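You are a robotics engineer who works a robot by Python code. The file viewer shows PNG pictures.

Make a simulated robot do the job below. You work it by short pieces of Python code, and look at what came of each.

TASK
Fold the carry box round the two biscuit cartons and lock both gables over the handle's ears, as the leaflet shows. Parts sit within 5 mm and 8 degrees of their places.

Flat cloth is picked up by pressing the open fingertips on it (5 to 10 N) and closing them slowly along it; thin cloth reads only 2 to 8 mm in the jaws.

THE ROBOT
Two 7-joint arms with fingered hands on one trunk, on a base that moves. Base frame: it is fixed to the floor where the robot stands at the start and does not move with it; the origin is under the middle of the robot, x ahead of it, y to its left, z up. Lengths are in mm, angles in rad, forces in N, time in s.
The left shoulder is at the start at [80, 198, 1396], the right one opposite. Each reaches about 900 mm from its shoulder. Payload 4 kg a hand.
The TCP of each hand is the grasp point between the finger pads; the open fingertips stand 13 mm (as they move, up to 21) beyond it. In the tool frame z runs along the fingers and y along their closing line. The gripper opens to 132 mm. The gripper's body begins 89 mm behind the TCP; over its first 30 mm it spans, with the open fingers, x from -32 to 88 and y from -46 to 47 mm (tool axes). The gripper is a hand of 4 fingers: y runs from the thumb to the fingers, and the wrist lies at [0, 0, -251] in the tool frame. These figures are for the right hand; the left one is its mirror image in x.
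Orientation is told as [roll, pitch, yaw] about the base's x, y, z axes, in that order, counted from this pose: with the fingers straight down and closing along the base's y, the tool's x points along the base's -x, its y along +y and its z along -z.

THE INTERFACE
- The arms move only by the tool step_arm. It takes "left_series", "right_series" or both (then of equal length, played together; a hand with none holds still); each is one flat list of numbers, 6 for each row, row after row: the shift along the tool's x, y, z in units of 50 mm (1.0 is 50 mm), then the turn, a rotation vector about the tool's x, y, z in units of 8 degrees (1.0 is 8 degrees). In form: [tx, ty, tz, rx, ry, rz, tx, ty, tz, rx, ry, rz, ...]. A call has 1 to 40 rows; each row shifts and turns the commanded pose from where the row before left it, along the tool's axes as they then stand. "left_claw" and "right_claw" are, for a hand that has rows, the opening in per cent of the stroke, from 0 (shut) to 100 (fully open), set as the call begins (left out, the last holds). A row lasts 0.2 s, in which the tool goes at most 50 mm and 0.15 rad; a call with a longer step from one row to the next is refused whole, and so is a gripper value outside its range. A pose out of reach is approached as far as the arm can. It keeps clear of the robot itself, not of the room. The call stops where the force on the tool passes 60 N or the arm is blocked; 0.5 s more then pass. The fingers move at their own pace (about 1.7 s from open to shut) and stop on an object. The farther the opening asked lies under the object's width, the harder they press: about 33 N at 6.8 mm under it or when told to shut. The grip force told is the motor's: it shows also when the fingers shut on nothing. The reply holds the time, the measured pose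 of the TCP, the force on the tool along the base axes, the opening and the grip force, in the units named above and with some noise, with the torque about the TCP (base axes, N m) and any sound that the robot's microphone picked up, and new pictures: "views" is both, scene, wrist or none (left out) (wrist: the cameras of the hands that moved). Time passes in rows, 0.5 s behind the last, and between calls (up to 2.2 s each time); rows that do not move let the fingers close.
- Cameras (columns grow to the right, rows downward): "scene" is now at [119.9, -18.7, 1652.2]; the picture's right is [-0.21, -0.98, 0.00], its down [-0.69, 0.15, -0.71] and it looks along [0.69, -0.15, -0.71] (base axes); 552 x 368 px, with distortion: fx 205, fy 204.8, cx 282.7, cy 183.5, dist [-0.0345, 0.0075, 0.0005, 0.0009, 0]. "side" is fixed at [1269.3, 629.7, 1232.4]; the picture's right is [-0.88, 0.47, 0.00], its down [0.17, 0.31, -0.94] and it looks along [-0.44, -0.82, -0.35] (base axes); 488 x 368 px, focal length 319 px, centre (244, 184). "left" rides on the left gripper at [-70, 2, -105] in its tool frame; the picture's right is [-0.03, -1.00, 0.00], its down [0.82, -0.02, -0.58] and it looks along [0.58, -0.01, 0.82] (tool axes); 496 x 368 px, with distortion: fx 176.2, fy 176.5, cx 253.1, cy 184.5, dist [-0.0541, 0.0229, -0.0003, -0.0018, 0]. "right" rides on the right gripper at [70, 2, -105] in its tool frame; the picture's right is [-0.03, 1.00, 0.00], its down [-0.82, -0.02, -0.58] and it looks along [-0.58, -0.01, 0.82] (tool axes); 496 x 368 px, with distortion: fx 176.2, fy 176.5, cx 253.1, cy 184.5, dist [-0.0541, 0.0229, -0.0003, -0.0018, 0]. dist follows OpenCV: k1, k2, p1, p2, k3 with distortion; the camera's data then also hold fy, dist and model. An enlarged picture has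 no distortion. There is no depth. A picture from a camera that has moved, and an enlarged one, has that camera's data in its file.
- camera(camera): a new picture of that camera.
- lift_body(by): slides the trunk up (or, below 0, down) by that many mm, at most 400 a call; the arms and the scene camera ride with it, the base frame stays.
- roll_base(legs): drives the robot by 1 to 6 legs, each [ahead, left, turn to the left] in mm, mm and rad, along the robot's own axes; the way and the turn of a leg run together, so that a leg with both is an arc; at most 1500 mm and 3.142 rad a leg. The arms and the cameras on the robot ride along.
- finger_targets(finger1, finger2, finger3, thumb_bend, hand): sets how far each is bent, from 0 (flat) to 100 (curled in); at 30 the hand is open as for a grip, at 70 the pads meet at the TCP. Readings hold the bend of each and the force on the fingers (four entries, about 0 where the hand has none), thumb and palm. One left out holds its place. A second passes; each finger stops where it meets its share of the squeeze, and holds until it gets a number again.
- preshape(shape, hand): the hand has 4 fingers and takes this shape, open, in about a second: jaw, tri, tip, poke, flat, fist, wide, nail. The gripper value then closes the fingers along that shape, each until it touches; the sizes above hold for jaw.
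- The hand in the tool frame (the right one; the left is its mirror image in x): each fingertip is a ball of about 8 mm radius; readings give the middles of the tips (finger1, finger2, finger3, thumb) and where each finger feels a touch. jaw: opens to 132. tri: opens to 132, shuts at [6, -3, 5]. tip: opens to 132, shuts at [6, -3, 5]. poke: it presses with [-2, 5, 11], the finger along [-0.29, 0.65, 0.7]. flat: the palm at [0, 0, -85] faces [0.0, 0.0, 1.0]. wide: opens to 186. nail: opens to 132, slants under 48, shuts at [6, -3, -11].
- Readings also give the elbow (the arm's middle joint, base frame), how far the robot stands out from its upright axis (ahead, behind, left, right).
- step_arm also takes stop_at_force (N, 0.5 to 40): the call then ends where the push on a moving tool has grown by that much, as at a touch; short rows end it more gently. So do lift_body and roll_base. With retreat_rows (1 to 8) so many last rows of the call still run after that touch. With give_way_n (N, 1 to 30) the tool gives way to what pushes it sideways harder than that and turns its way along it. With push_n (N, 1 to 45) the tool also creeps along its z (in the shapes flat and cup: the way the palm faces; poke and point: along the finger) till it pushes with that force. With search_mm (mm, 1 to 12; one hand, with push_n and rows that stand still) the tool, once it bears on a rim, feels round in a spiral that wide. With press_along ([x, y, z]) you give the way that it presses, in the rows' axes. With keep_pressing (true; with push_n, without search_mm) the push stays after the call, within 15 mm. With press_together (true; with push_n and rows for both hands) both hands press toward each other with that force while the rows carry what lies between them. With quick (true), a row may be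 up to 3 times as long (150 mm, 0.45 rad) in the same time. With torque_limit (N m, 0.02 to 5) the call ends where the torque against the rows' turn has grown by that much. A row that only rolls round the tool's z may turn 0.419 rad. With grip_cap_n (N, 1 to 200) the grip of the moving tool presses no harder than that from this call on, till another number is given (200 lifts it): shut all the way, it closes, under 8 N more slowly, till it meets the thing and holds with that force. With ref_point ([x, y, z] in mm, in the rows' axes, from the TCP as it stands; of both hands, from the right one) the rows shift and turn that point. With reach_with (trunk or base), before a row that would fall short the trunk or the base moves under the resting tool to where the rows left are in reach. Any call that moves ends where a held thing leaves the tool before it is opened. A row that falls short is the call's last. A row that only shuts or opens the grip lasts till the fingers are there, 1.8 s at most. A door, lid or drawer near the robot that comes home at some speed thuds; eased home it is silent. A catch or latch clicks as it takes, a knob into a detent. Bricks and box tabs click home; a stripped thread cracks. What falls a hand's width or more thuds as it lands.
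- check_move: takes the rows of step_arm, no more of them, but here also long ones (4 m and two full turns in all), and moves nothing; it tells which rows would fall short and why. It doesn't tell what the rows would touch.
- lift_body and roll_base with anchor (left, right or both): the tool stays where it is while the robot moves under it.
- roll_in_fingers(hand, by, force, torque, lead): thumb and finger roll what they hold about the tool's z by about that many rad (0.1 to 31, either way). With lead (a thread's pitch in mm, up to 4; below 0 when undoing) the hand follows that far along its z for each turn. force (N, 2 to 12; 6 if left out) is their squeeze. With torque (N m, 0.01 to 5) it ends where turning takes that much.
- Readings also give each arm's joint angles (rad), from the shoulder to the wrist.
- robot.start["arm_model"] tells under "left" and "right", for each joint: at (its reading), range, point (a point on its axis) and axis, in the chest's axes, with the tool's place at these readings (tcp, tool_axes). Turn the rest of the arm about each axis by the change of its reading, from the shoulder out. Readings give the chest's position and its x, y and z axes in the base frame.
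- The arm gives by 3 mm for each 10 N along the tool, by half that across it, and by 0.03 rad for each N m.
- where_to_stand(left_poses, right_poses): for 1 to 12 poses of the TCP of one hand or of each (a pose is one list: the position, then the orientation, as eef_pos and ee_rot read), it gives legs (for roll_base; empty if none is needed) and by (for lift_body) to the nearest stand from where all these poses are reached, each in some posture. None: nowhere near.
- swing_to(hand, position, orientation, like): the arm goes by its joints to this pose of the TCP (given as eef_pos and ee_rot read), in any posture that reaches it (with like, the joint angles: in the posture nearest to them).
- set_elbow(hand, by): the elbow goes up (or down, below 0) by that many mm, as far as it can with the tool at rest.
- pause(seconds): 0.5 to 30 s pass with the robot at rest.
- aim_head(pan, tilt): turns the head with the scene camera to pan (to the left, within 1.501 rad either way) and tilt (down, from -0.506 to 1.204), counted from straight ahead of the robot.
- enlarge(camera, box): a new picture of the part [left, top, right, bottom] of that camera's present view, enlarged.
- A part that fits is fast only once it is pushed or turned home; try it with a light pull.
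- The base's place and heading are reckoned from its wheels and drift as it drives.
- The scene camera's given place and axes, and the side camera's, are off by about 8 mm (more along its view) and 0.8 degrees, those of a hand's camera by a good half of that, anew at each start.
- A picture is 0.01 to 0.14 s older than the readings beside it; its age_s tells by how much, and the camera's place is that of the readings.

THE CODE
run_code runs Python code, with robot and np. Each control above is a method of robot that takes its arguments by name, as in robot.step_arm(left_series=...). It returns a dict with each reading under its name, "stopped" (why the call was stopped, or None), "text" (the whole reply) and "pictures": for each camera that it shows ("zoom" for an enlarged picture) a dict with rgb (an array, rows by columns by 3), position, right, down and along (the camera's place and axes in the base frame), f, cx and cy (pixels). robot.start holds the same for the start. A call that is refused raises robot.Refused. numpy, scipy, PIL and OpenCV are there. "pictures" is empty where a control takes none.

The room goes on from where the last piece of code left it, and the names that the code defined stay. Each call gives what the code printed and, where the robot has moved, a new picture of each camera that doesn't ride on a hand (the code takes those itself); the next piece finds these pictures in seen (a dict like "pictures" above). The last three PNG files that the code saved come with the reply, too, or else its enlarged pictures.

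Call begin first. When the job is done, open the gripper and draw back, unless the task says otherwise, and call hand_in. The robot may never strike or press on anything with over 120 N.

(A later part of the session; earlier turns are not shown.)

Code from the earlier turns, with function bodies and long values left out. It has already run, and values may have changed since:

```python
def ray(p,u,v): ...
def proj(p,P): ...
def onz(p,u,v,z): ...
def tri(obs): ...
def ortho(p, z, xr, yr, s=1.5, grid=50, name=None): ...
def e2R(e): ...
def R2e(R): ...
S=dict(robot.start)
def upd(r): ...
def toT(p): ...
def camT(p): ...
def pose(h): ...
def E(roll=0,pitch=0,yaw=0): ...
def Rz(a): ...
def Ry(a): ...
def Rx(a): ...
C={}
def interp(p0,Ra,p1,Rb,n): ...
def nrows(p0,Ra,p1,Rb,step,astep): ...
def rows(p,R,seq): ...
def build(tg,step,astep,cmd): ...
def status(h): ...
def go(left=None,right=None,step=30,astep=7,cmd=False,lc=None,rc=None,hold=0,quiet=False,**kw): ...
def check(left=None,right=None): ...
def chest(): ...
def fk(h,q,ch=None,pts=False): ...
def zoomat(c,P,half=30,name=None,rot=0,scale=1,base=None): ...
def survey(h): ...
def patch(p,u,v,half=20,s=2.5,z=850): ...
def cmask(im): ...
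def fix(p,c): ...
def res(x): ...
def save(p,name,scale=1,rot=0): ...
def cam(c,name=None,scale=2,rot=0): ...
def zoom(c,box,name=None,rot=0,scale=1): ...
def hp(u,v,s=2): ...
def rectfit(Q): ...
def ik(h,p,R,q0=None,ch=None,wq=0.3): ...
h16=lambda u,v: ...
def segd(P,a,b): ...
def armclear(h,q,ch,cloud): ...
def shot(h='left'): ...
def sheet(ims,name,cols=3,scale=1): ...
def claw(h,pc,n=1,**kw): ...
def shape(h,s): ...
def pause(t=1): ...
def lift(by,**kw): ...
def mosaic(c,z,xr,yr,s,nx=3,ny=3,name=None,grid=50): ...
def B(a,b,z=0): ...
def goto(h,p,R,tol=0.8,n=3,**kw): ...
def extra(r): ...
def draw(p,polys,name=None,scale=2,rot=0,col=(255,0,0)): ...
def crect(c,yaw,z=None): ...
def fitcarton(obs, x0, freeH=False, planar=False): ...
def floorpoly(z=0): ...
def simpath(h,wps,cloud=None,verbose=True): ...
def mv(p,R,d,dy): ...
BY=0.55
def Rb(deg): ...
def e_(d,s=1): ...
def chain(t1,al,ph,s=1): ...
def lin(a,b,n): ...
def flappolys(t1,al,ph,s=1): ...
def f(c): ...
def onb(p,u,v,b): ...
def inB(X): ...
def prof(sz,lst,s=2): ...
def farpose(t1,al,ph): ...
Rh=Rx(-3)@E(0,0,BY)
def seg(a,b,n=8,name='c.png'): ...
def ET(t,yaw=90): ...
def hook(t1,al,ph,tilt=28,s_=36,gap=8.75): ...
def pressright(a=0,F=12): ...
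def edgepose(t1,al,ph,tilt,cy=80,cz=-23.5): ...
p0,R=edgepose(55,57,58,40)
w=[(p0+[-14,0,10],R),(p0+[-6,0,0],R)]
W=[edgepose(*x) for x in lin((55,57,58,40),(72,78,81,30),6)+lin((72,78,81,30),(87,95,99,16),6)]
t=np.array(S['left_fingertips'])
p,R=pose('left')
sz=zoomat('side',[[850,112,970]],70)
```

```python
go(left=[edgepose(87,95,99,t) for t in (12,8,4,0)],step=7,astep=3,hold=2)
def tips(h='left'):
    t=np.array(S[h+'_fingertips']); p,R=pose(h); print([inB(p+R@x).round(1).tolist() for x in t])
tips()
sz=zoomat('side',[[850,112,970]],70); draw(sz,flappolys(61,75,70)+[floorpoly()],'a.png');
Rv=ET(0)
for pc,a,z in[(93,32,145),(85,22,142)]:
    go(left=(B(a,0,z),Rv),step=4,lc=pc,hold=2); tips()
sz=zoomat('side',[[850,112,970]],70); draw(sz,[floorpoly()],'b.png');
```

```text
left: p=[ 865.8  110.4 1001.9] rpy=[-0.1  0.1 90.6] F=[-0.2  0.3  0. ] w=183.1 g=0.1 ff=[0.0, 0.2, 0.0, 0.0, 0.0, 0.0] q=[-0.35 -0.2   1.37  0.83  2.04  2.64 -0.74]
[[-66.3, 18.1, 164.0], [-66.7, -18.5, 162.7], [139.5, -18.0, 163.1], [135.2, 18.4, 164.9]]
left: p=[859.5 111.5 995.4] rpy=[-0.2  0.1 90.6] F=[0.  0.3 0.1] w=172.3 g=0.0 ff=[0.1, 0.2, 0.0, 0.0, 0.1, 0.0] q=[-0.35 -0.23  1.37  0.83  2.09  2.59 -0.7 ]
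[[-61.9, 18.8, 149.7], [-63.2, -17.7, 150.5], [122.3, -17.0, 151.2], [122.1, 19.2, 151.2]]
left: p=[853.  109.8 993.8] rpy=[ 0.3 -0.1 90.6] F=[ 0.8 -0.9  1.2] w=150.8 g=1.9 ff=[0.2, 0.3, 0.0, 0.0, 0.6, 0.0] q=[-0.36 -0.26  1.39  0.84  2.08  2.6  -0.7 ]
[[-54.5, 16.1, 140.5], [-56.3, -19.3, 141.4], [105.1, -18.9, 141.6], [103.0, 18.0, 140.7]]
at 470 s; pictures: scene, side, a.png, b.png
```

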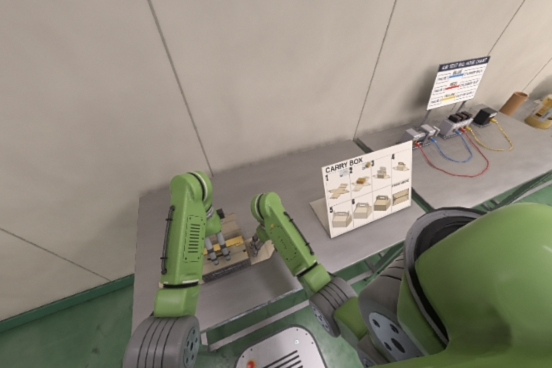

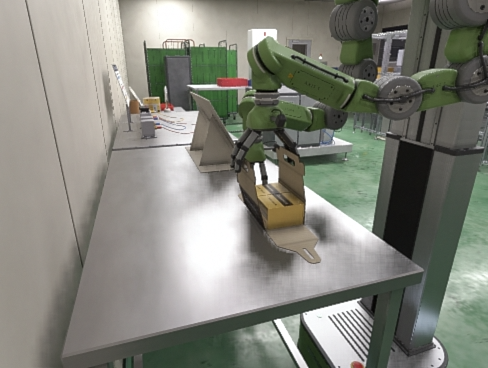

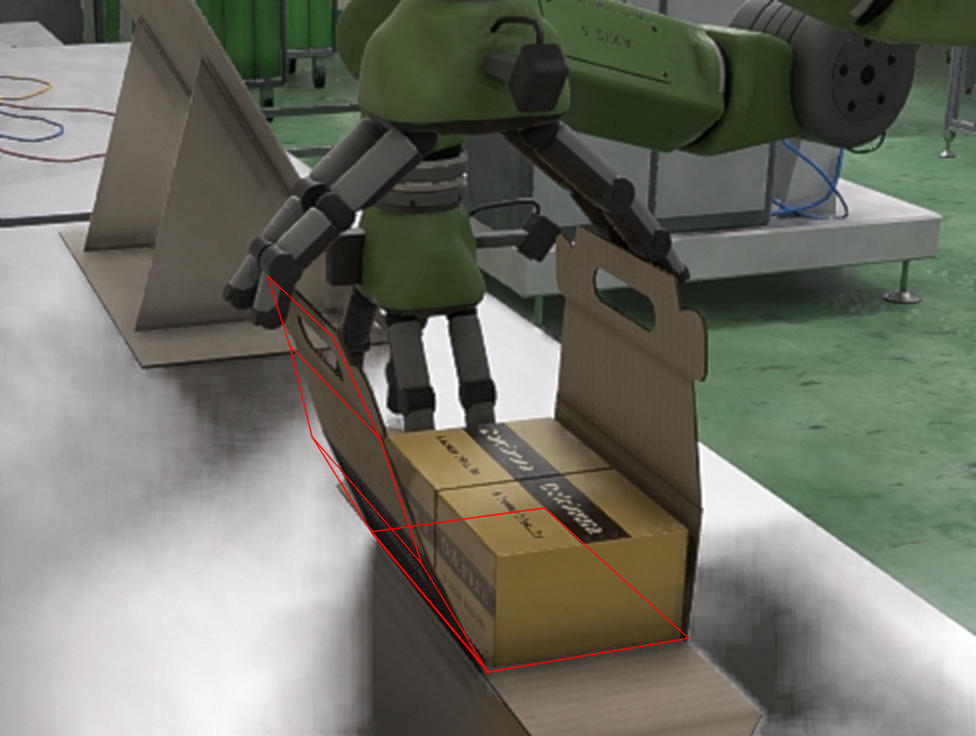

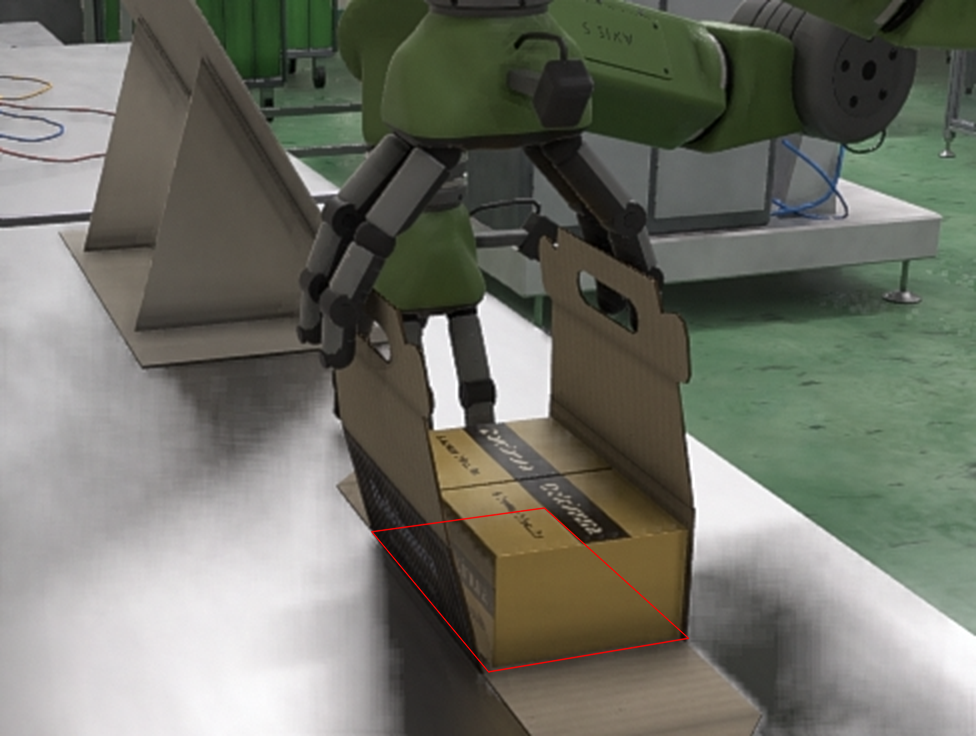

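```python
go(left=(B(10,0,141),Rv),step=4,hold=1); 
go(left=(B(0,0,140),Rv),step=4,lc=75,hold=2); tips()
r=go(left=(B(0,0,129),Rv),step=2.5,hold=2,stop_at_force=6); tips()
go(left=(B(0,0,129),Rv),step=2.5,hold=3,lc=65); tips()
sz=zoomat('side',[[830,112,960]],62); draw(sz,[floorpoly()],'b.png');
cam('left','a.png');
```

```text
left: p=[838.2 112.2 991.6] rpy=[-0.2  0.1 90.5] F=[-0.4 -0.5 -0.8] w=154.3 g=0.6 ff=[0.2, 0.1, 0.0, 0.0, 0.3, 0.0] q=[-0.36 -0.34  1.42  0.9   2.07  2.61 -0.69]
left: p=[828.6 110.  991.8] rpy=[ 0.3 -0.1 90.6] F=[ 0.2 -0.4  0.1] w=125.6 g=0.0 ff=[0.1, 0.2, 0.3, 0.0, 0.1, 0.1] q=[-0.38 -0.38  1.45  0.91  2.06  2.62 -0.7 ]
[[-72.0, 18.1, 134.4], [-72.7, -18.8, 135.0], [70.6, -19.0, 133.5], [72.8, 18.7, 135.6]]
  STOP: stopped in row 1 (left hand): the held thing left the tool; the commanded pose is now the measured one
left: p=[828.6 109.9 991.9] rpy=[ 0.3 -0.2 90.6] F=[-0.2 -0.4 -0.1] w=137.2 g=0.1 ff=[0.1, 0.2, 0.1, 0.0, 0.1, 0.0] q=[-0.38 -0.38  1.45  0.91  2.06  2.62 -0.7 ]
[[-79.5, 17.4, 138.0], [-79.6, -18.4, 138.2], [77.5, -18.6, 137.5], [77.3, 18.8, 136.9]]
  STOP: stopped in row 7 (left hand): the held thing left the tool; the commanded pose is now the measured one
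left: p=[830.4 111.4 981.2] rpy=[-0.2 -0.1 90.5] F=[ 0.1 -0.4  0.3] w=117.4 g=0.0 ff=[0.2, 0.1, 0.1, 0.0, 0.2, 0.0] q=[-0.38 -0.38  1.39  0.95  2.09  2.58 -0.66]
[[-67.0, 19.0, 124.3], [-70.6, -16.4, 125.9], [71.3, -17.7, 125.4], [69.5, 19.2, 124.8]]
at 477 s; pictures: scene, side, b.png, a.png
```

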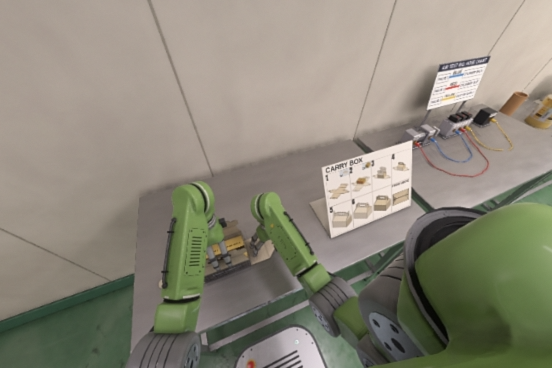

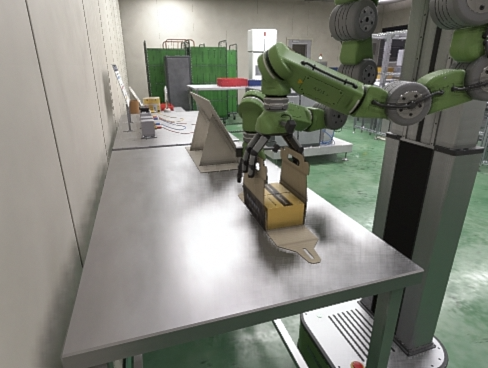

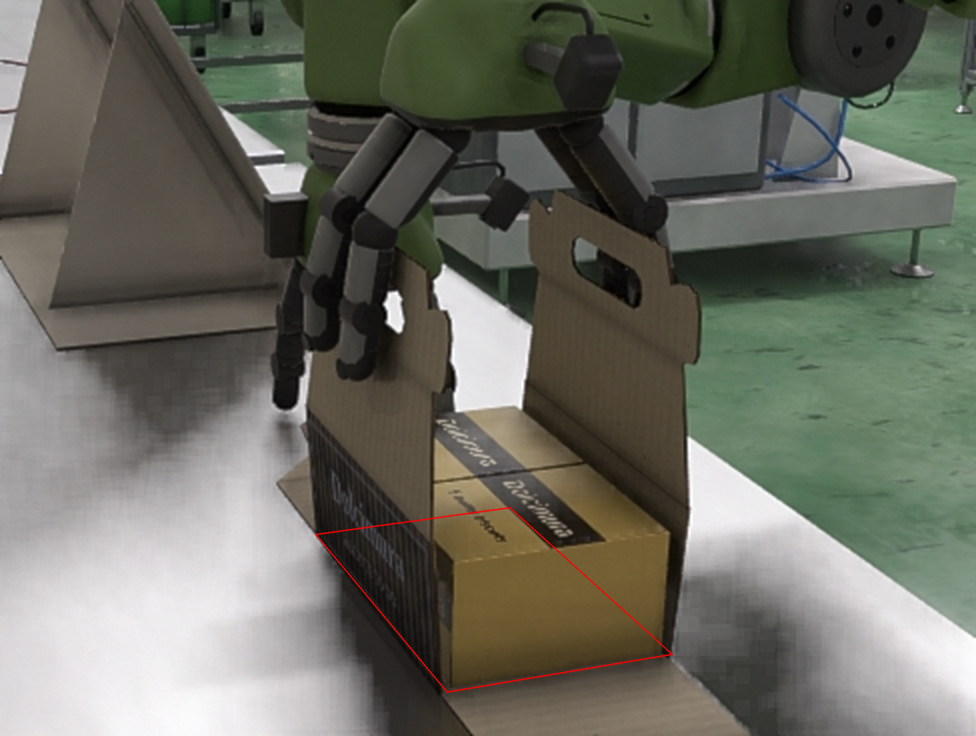

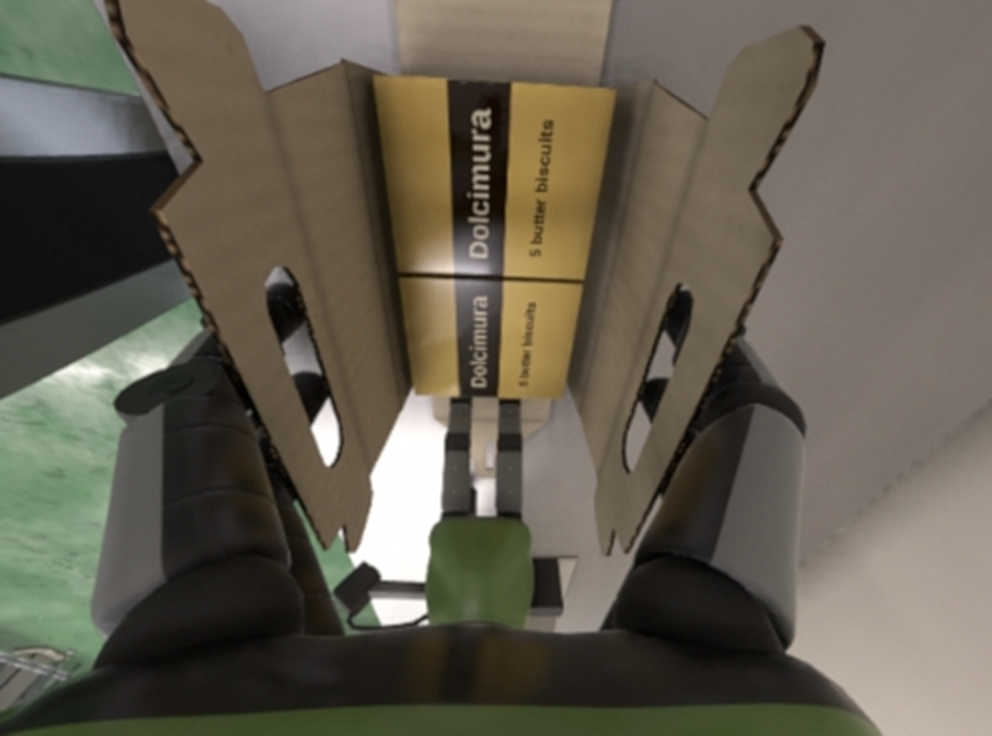

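```python
def cstep(pc,z,a=0,h='left',R=None,**kw):
    R=Rv if R is None else R
    for i in range(3):
        r=go(**{h:(B(a,0,z),R),('lc' if h=='left' else 'rc'):pc},step=2.5,hold=3,quiet=True,**kw)
        if not r['stopped']: break
    status(h); tips(h)
for pc,z in[(55,129),(45,128.5),(36,127.5),(27,125)]: cstep(pc,z)
sz=zoomat('side',[[830,112,950]],55); draw(sz,[floorpoly()],'b.png');
cam('left','a.png');
```

```text
left: p=[829.3 109.2 980.2] rpy=[-0.2 -0.1 90.5] F=[ 0.   0.5 -0.1] w=101.3 g=0.2 ff=[0.1, 0.2, 0.3, 0.1, 0.0, 0.1] q=[-0.38 -0.38  1.39  0.96  2.09  2.58 -0.66]
[[-57.1, 17.2, 122.6], [-57.6, -20.1, 123.3], [57.5, -18.9, 123.9], [59.7, 17.3, 122.7]]
left: p=[827.9 111.5 981. ] rpy=[ 0.5  0.2 90.6] F=[ 0.2 -0.7 -0.1] w=84.0 g=0.2 ff=[0.4, 0.1, 0.0, 0.0, 0.5, 0.0] q=[-0.37 -0.38  1.4   0.94  2.09  2.59 -0.67]
[[-53.7, 19.1, 124.6], [-55.0, -17.4, 125.1], [50.7, -17.6, 123.8], [49.3, 19.5, 123.7]]
left: p=[829.7 111.6 979.8] rpy=[-0.2 -0.2 90.6] F=[1.  0.6 1.2] w=71.2 g=0.0 ff=[0.2, 0.4, 0.0, 0.0, 0.7, 0.0] q=[-0.38 -0.38  1.38  0.96  2.09  2.58 -0.66]
[[-45.1, 19.1, 123.3], [-45.5, -17.4, 123.1], [45.3, -17.3, 123.2], [42.2, 20.2, 123.4]]
left: p=[829.7 110.4 976.1] rpy=[-0.1  0.2 90.6] F=[-0.6  0.4  1.7] w=66.9 g=0.1 ff=[0.7, 0.9, 0.1, 0.0, 1.3, 0.0] q=[-0.38 -0.37  1.37  0.97  2.11  2.57 -0.65]
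[[-40.4, 17.8, 118.9], [-40.6, -18.0, 118.2], [42.7, -18.7, 120.4], [42.1, 19.1, 119.5]]
at 483 s; pictures: scene, side, b.png, a.png
```

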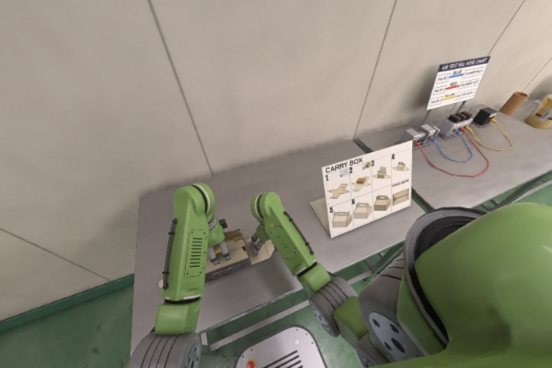

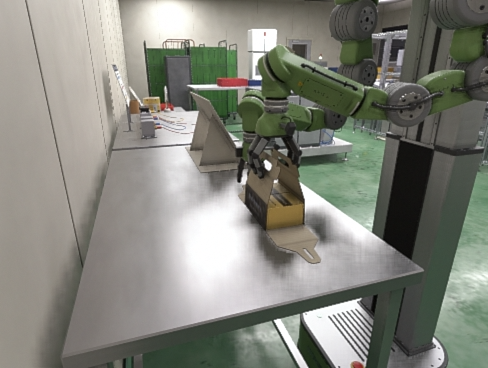

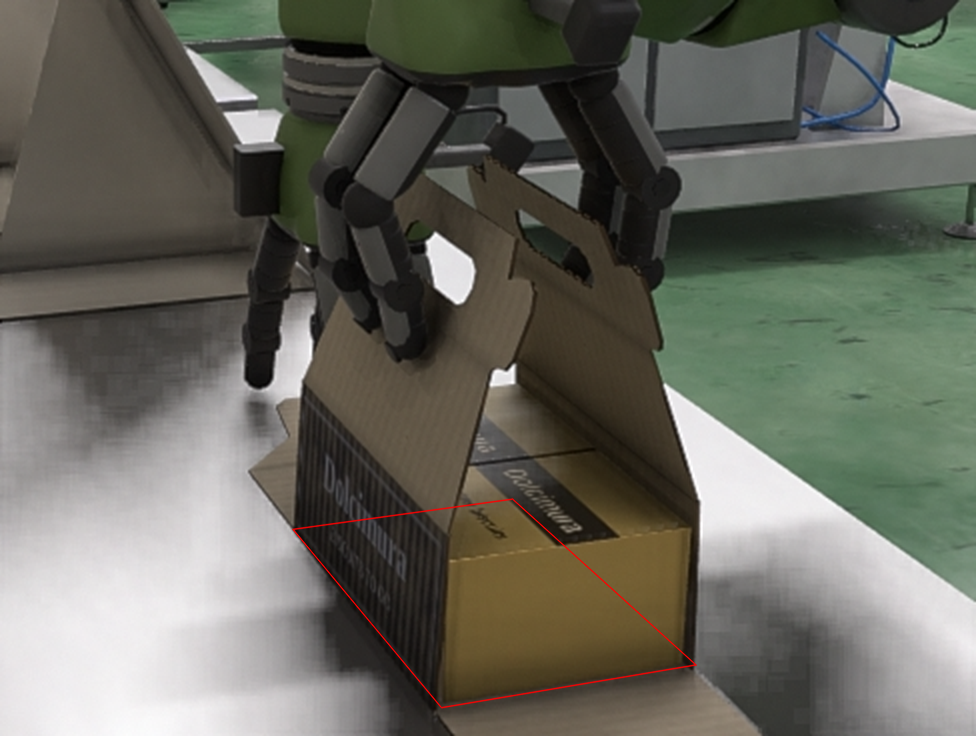

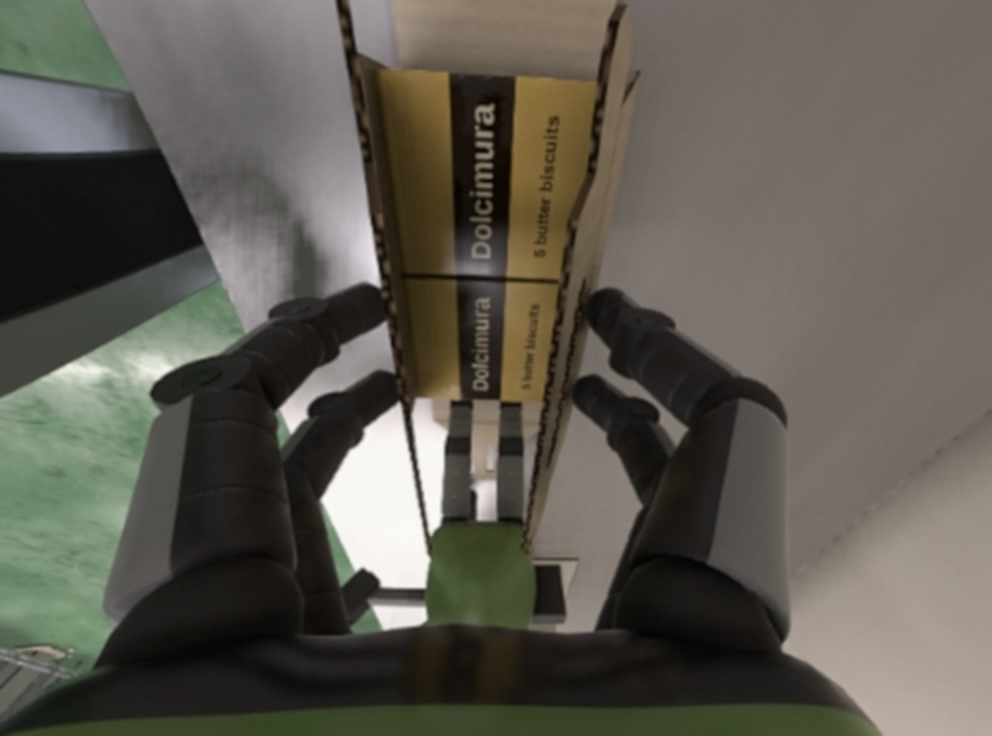

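```python
pause(2); status('left'); tips()
cstep(22,126); pause(1.5); status('left'); tips()
sz=zoomat('side',[[830,112,950]],55); draw(sz,[floorpoly()],'b.png');
```

```text
left: p=[829.6 110.2 975.8] rpy=[-0.1  0.3 90.6] F=[-0.1  0.1  0.8] w=67.0 g=0.0 ff=[0.1, 0.8, 0.0, 0.1, 1.4, 0.0] q=[-0.38 -0.37  1.37  0.97  2.11  2.57 -0.65]
[[-41.4, 17.8, 118.2], [-42.4, -18.7, 119.7], [42.6, -18.9, 120.1], [40.7, 19.1, 119.7]]
left: p=[828.1 109.8 976.7] rpy=[ 0.1 -0.3 90.4] F=[-1.2  0.2  0.3] w=67.3 g=0.1 ff=[0.1, 1.2, 0.0, 0.0, 1.0, 0.1] q=[-0.38 -0.37  1.38  0.96  2.09  2.58 -0.66]
[[-42.8, 17.6, 119.4], [-43.9, -18.9, 120.6], [41.1, -19.5, 120.7], [40.9, 18.1, 119.7]]
left: p=[828.3 110.1 976.8] rpy=[ 0.1 -0.3 90.5] F=[ 1.5  0.1 -0.4] w=67.1 g=0.0 ff=[0.2, 1.2, 0.1, 0.1, 1.2, 0.0] q=[-0.38 -0.37  1.38  0.96  2.09  2.58 -0.66]
[[-42.7, 17.9, 119.5], [-42.7, -18.2, 120.6], [41.3, -19.1, 120.8], [39.5, 17.4, 120.0]]
at 487 s; pictures: scene, side, b.png
```

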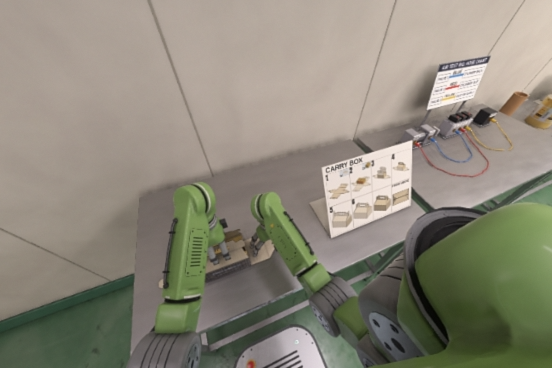

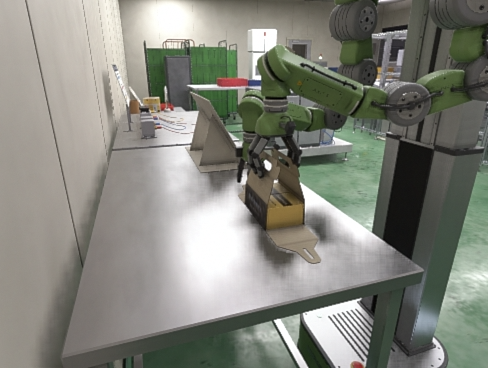

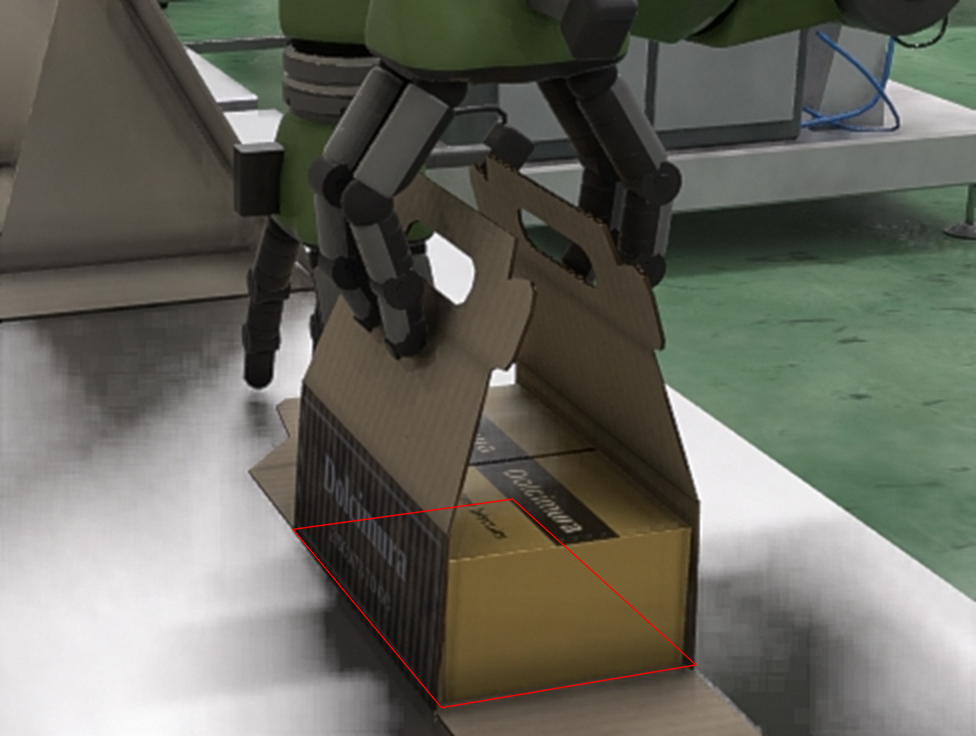

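```python
def ft(h,f1=None,f2=None,f3=None,th=None,wait=0.5):
    a={k:v for k,v in dict(finger1=f1,finger2=f2,finger3=f3,thumb_bend=th).items() if v is not None}
    r=upd(robot.finger_targets(hand=h,**a)); extra(r)
    if wait: pause(wait)
    status(h); print(S[h+'_bend']); tips(h); return r
print(S['left_bend'])
r=ft('left',55,55,55,55); print(r['text'][:1200])
sz=zoomat('side',[[830,112,950]],55); draw(sz,[floorpoly()],'b.png');
```

```text
[50.0, 50.0, 50.0, 50.0]
left: p=[828.2 110.3 976.8] rpy=[ 0.1 -0.3 90.5] F=[-0.5 -0.4  0.7] w=42.0 g=1.9 ff=[1.5, 0.6, 0.0, 0.0, 2.2, 0.1] q=[-0.38 -0.37  1.38  0.96  2.09  2.58 -0.66]
[55.0, 54.0, 55.0, 58.0]
[[-33.5, 18.5, 120.9], [-35.8, -17.7, 120.4], [31.7, -18.5, 119.8], [23.1, 17.3, 122.4]]
time_s: 488.4
left_eef_pos: [834.5, -38.1, 976.9]
left_ee_rot: [0.001, -0.005, 1.402]
left_wrist_force: [0.4, 0.4, 0.7]
left_mean force: [-0.14, -0.14, 0.2]
left_torque: [0.02, -0.03, -0.01]
left_gripper_width: 42.3
left_grasp_force: 2.3
left_shape: fingers
left_bend: [55.0, 54.0, 55.0, 58.0]
left_finger forces: [1.5, 0.6, 0.0, 0.0, 2.2, 0.1]
left_fingertips: [[-18.8, 32.2, 4.5], [17.4, 34.4, 4.8], [18.2, -33.1, 5.4], [-17.6, -24.4, 3.0]]
left_touch: [[-17.4, 26.5, 8.0], [18.6, 27.1, 8.0], -, [-18.4, -19.2, 6.7]]
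left_joint angles: [-0.379, -0.372, 1.379, 0.956, 2.094, 2.576, -0.658]
left_elbow: [586.5, 118.3, 1144.1]
right_eef_pos: [803.8, -212.1, 865.4]
right_ee_rot: [-0.022, -0.003, -0.169]
right_wrist_force: [-0.6, -1.8, 12.9]
right_mean force: [-0.11, -1.16, 12.29]
right_still pressing with: 12
right_torque: [0.91, -0.07, 0.03]
right_gripper_width: 131.4
right_grasp_force: 0.0
right_shape: jaw
right_bend: [30.0, 30.0, 30.0, 30.0]
right_finger forces: [8.4, 4.1, 0.1, 0.1, 0.0, 0.1]
right_fingertips: [[17.5, 74.5, 5.1], [-18.5, 73.3, 5.2], [-17.5, -74.3, 6.2], [18.6, -73.5, 4.7]]
right_touch: [[18.6, 76.8, 10.7], [-19.1, 75.0, 11.6], -, -]
right_joint angles: [-0.208, -0.276, 0.
at 489 s; pictures: scene, side, b.png
```

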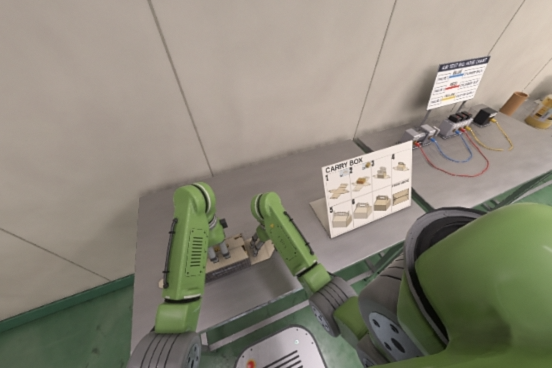

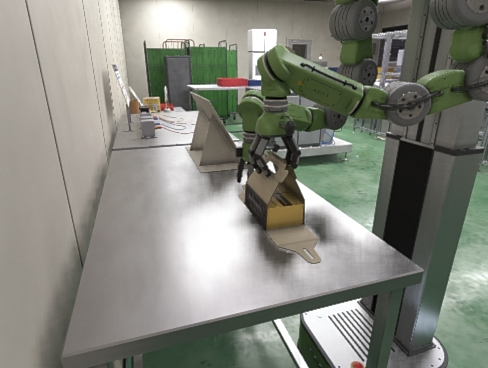

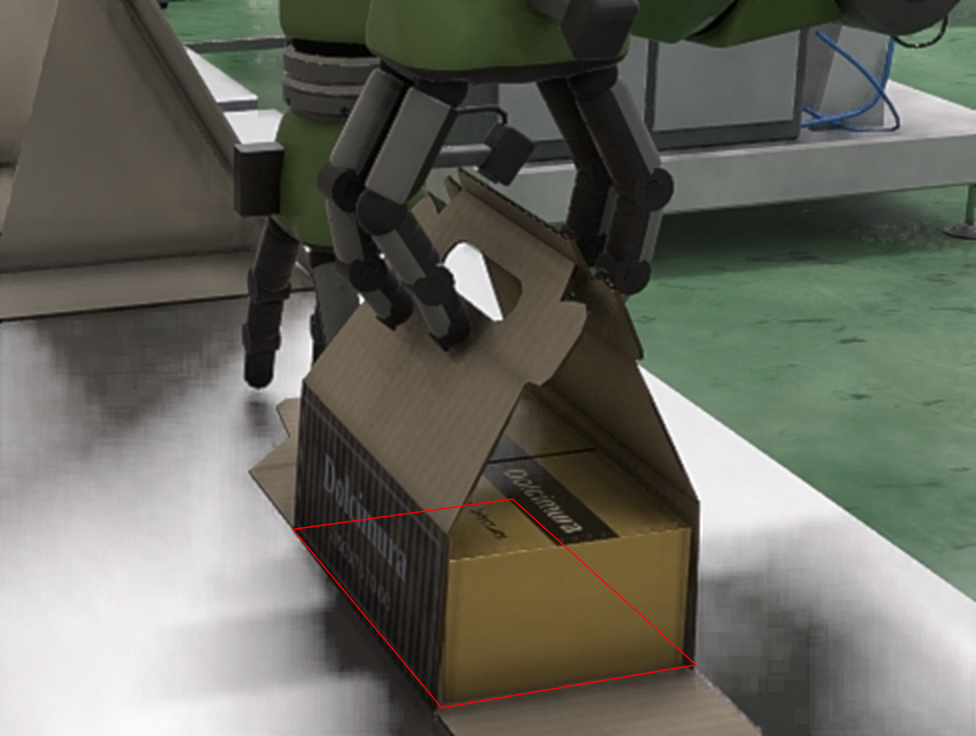

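```python
cam('left','a.png');
zoomat('side',[B(0,50,135)],22,'b.png',scale=2);
```

```text
at 489 s; pictures: a.png, b.png
```

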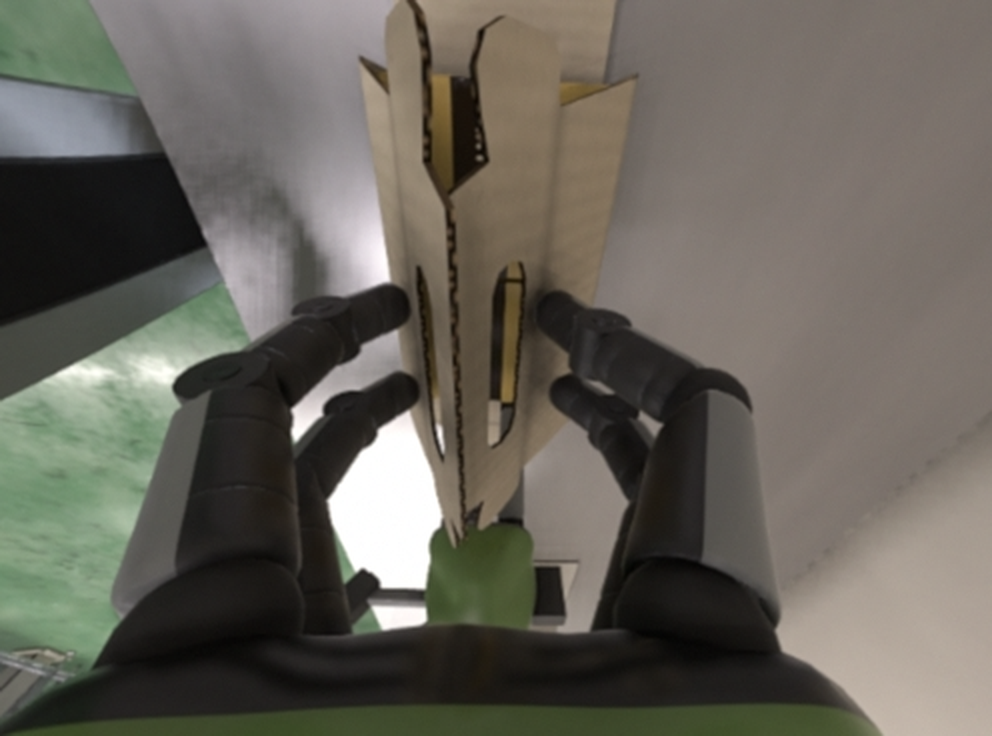

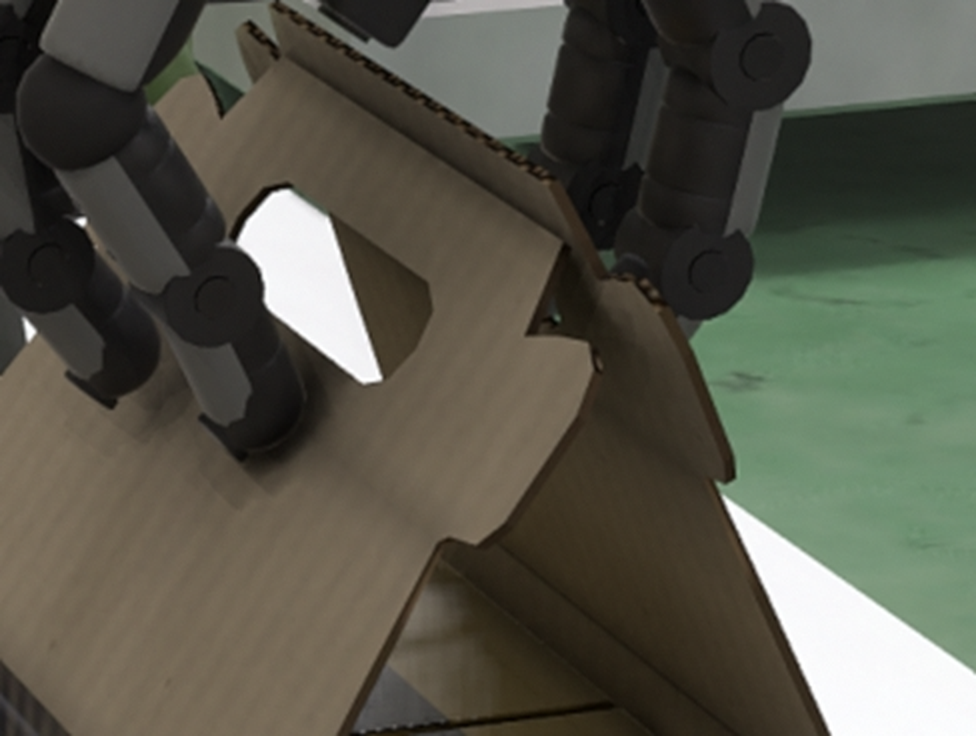

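```python
ft('left',52,52,52,48)
ft('left',54,54,54,50)
zoomat('side',[B(0,50,135)],22,'b.png',scale=2); cam('left','a.png');
```

```text
left: p=[828.  110.  977.1] rpy=[ 0.1 -0.1 90.6] F=[-0.9  0.3  1.2] w=58.0 g=1.2 ff=[1.4, 0.1, 1.3, 0.1, 0.1, 0.0] q=[-0.38 -0.37  1.38  0.96  2.09  2.58 -0.66]
[54.0, 53.0, 52.0, 50.0]
[[-35.7, 17.3, 120.4], [-38.3, -18.4, 120.7], [34.9, -18.5, 119.8], [37.7, 18.1, 121.6]]
left: p=[828.2 110.1 976.7] rpy=[ 0.1 -0.2 90.6] F=[ 0.2 -0.3  0.7] w=59.6 g=1.7 ff=[0.4, 1.1, 1.5, 0.0, 0.0, 0.1] q=[-0.38 -0.37  1.38  0.96  2.09  2.58 -0.66]
[54.0, 54.0, 55.0, 50.0]
[[-35.5, 17.4, 120.0], [-35.8, -18.7, 120.6], [32.0, -18.5, 119.7], [38.9, 18.6, 120.0]]
at 492 s; pictures: scene, side, b.png, a.png
```

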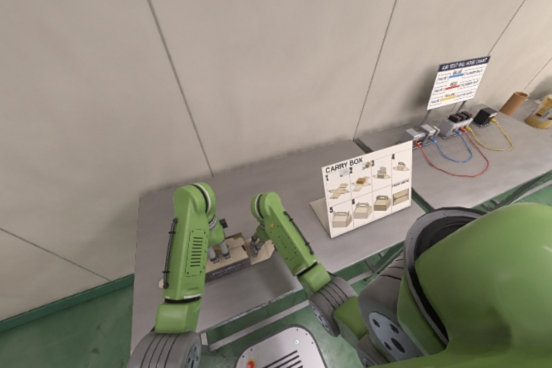

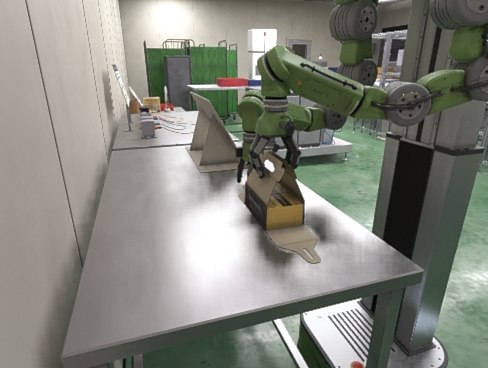

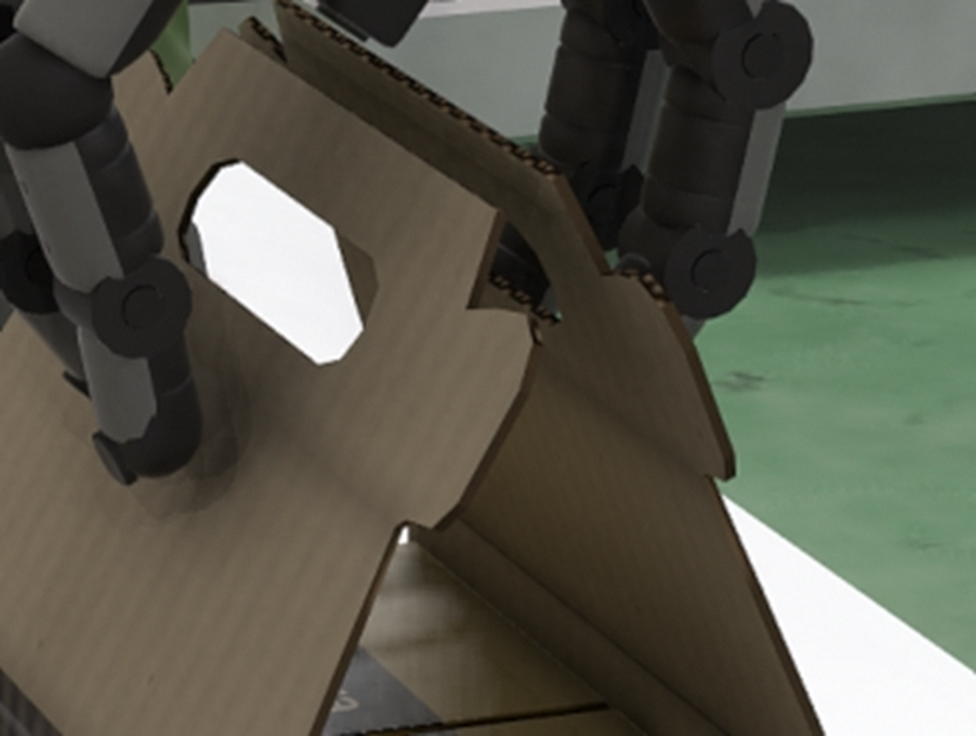

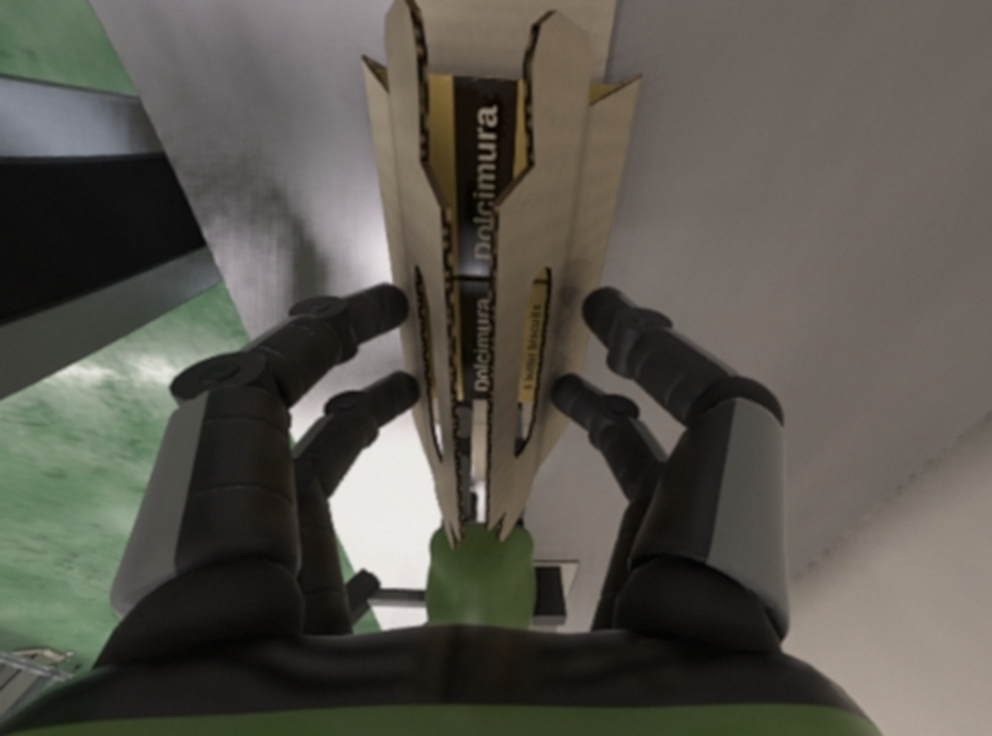

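```python
go(left=(B(0.5,0,124.5),Rv),step=2,hold=1)
ft('left',57,57,57,55)
zoomat('side',[B(0,50,135)],22,'b.png',scale=2); cam('left','a.png');
```

```text
left: p=[833.9 110.7 976.2] rpy=[ 0.1 -0.2 90.6] F=[-0.6 -0.9  0.4] w=59.6 g=1.3 ff=[0.5, 1.1, 1.4, 0.0, 0.1, 0.0] q=[-0.38 -0.36  1.37  0.95  2.1   2.57 -0.65]
left: p=[833.8 110.8 976. ] rpy=[ 0.1 -0.1 90.5] F=[-0.4 -0.2  0.9] w=48.2 g=1.6 ff=[0.5, 1.0, 1.2, 0.1, 0.4, 0.1] q=[-0.38 -0.36  1.37  0.95  2.1   2.57 -0.66]
[56.0, 56.0, 56.0, 55.0]
[[-26.3, 18.1, 120.3], [-28.3, -16.9, 121.0], [35.4, -18.2, 119.7], [36.3, 18.1, 119.9]]
at 495 s; pictures: scene, side, b.png, a.png
```

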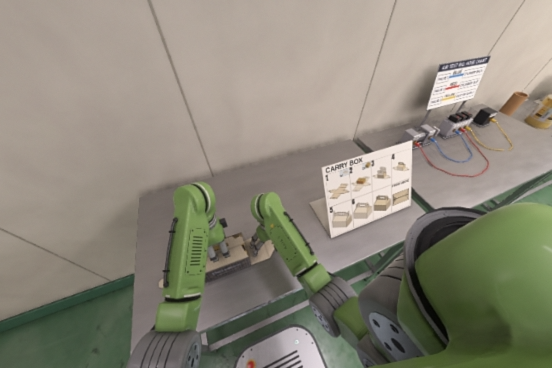

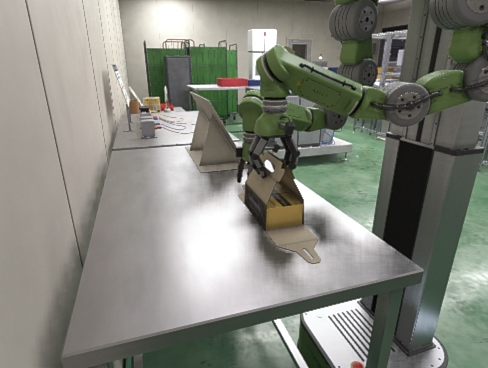

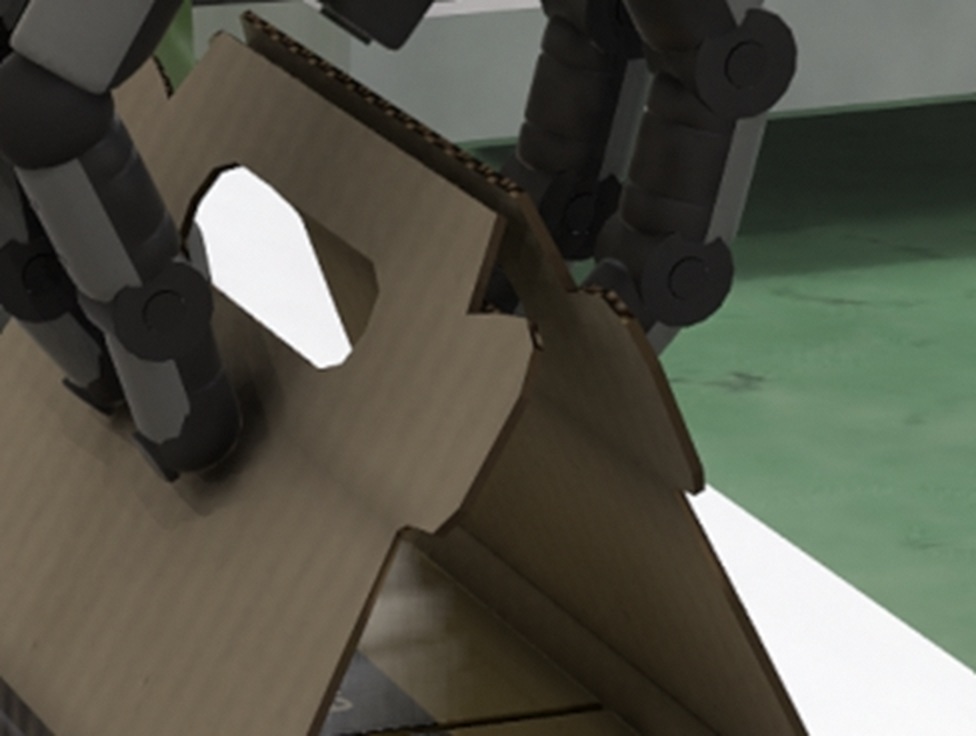

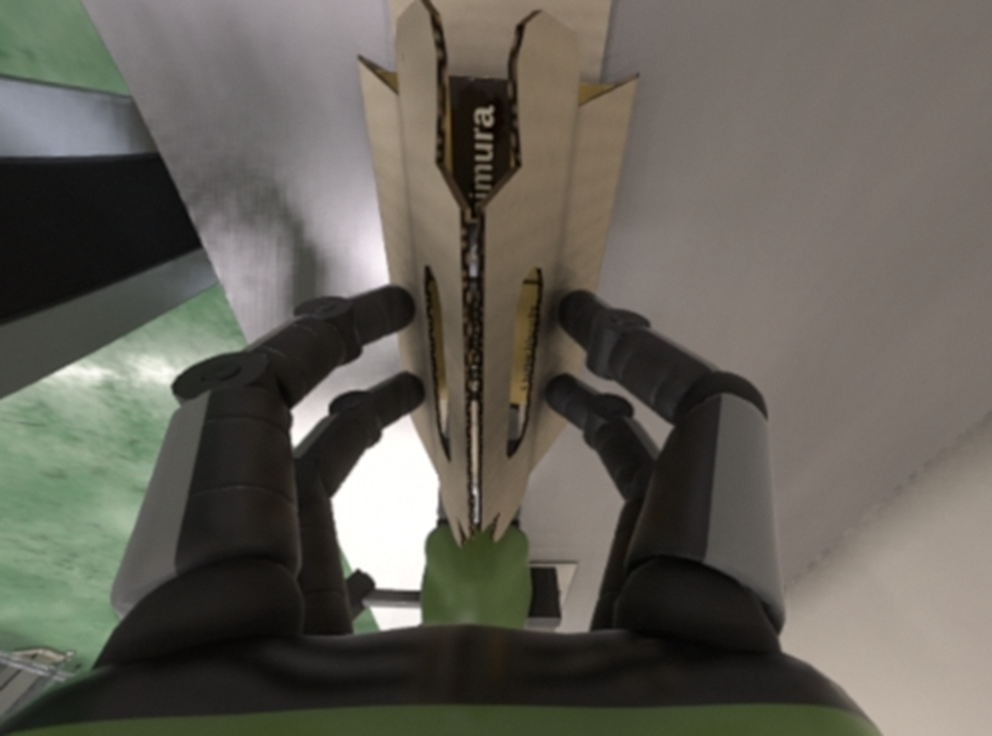

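```python
def rel(h,d,n=None,hold=1,**kw):
    p,R=pose(h); d=Rz(BY)@np.array(d,float); n=n or max(1,int(np.ceil(np.linalg.norm(d)/2.5)))
    ser=[float(x) for x in list(R.T@d/n/50)+[0,0,0]]*n+[0.]*6*hold
    r=upd(robot.step_arm(**{h+'_series':ser},**kw)); extra(r); C.pop(h,None); return r
rel('left',[0,0,-1.5]); ft('left',61,61,61,59)
zoomat('side',[B(0,50,125)],24,'b.png',scale=2)
rel('left',[0,0,-3.5]); ft('left',64,64,64,63)
zoomat('side',[B(0,50,125)],24,'c.png',scale=2); cam('left','a.png');
```

```text
left: p=[832.1 111.4 975.9] rpy=[ 0.  -0.2 90.5] F=[ 0.7 -1.   3. ] w=38.1 g=5.0 ff=[3.0, 1.4, 0.0, 0.0, 3.6, 0.0] q=[-0.38 -0.36  1.37  0.95  2.1   2.57 -0.66]
[57.0, 56.0, 60.0, 61.0]
[[-26.7, 18.1, 117.6], [-26.9, -17.0, 118.4], [27.4, -17.0, 119.1], [26.0, 20.2, 118.8]]
left: p=[831.8 109.5 973.9] rpy=[-0.1 -0.1 90.5] F=[-0.1  0.2  6.7] w=31.9 g=4.6 ff=[2.5, 2.5, 1.4, 0.2, 3.5, 0.0] q=[-0.38 -0.36  1.36  0.96  2.11  2.56 -0.65]
[58.0, 58.0, 62.0, 63.0]
[[-24.4, 16.6, 117.1], [-25.4, -19.0, 115.2], [23.8, -19.5, 116.4], [22.2, 16.4, 116.2]]
at 500 s; pictures: scene, side, b.png, c.png, a.png
```

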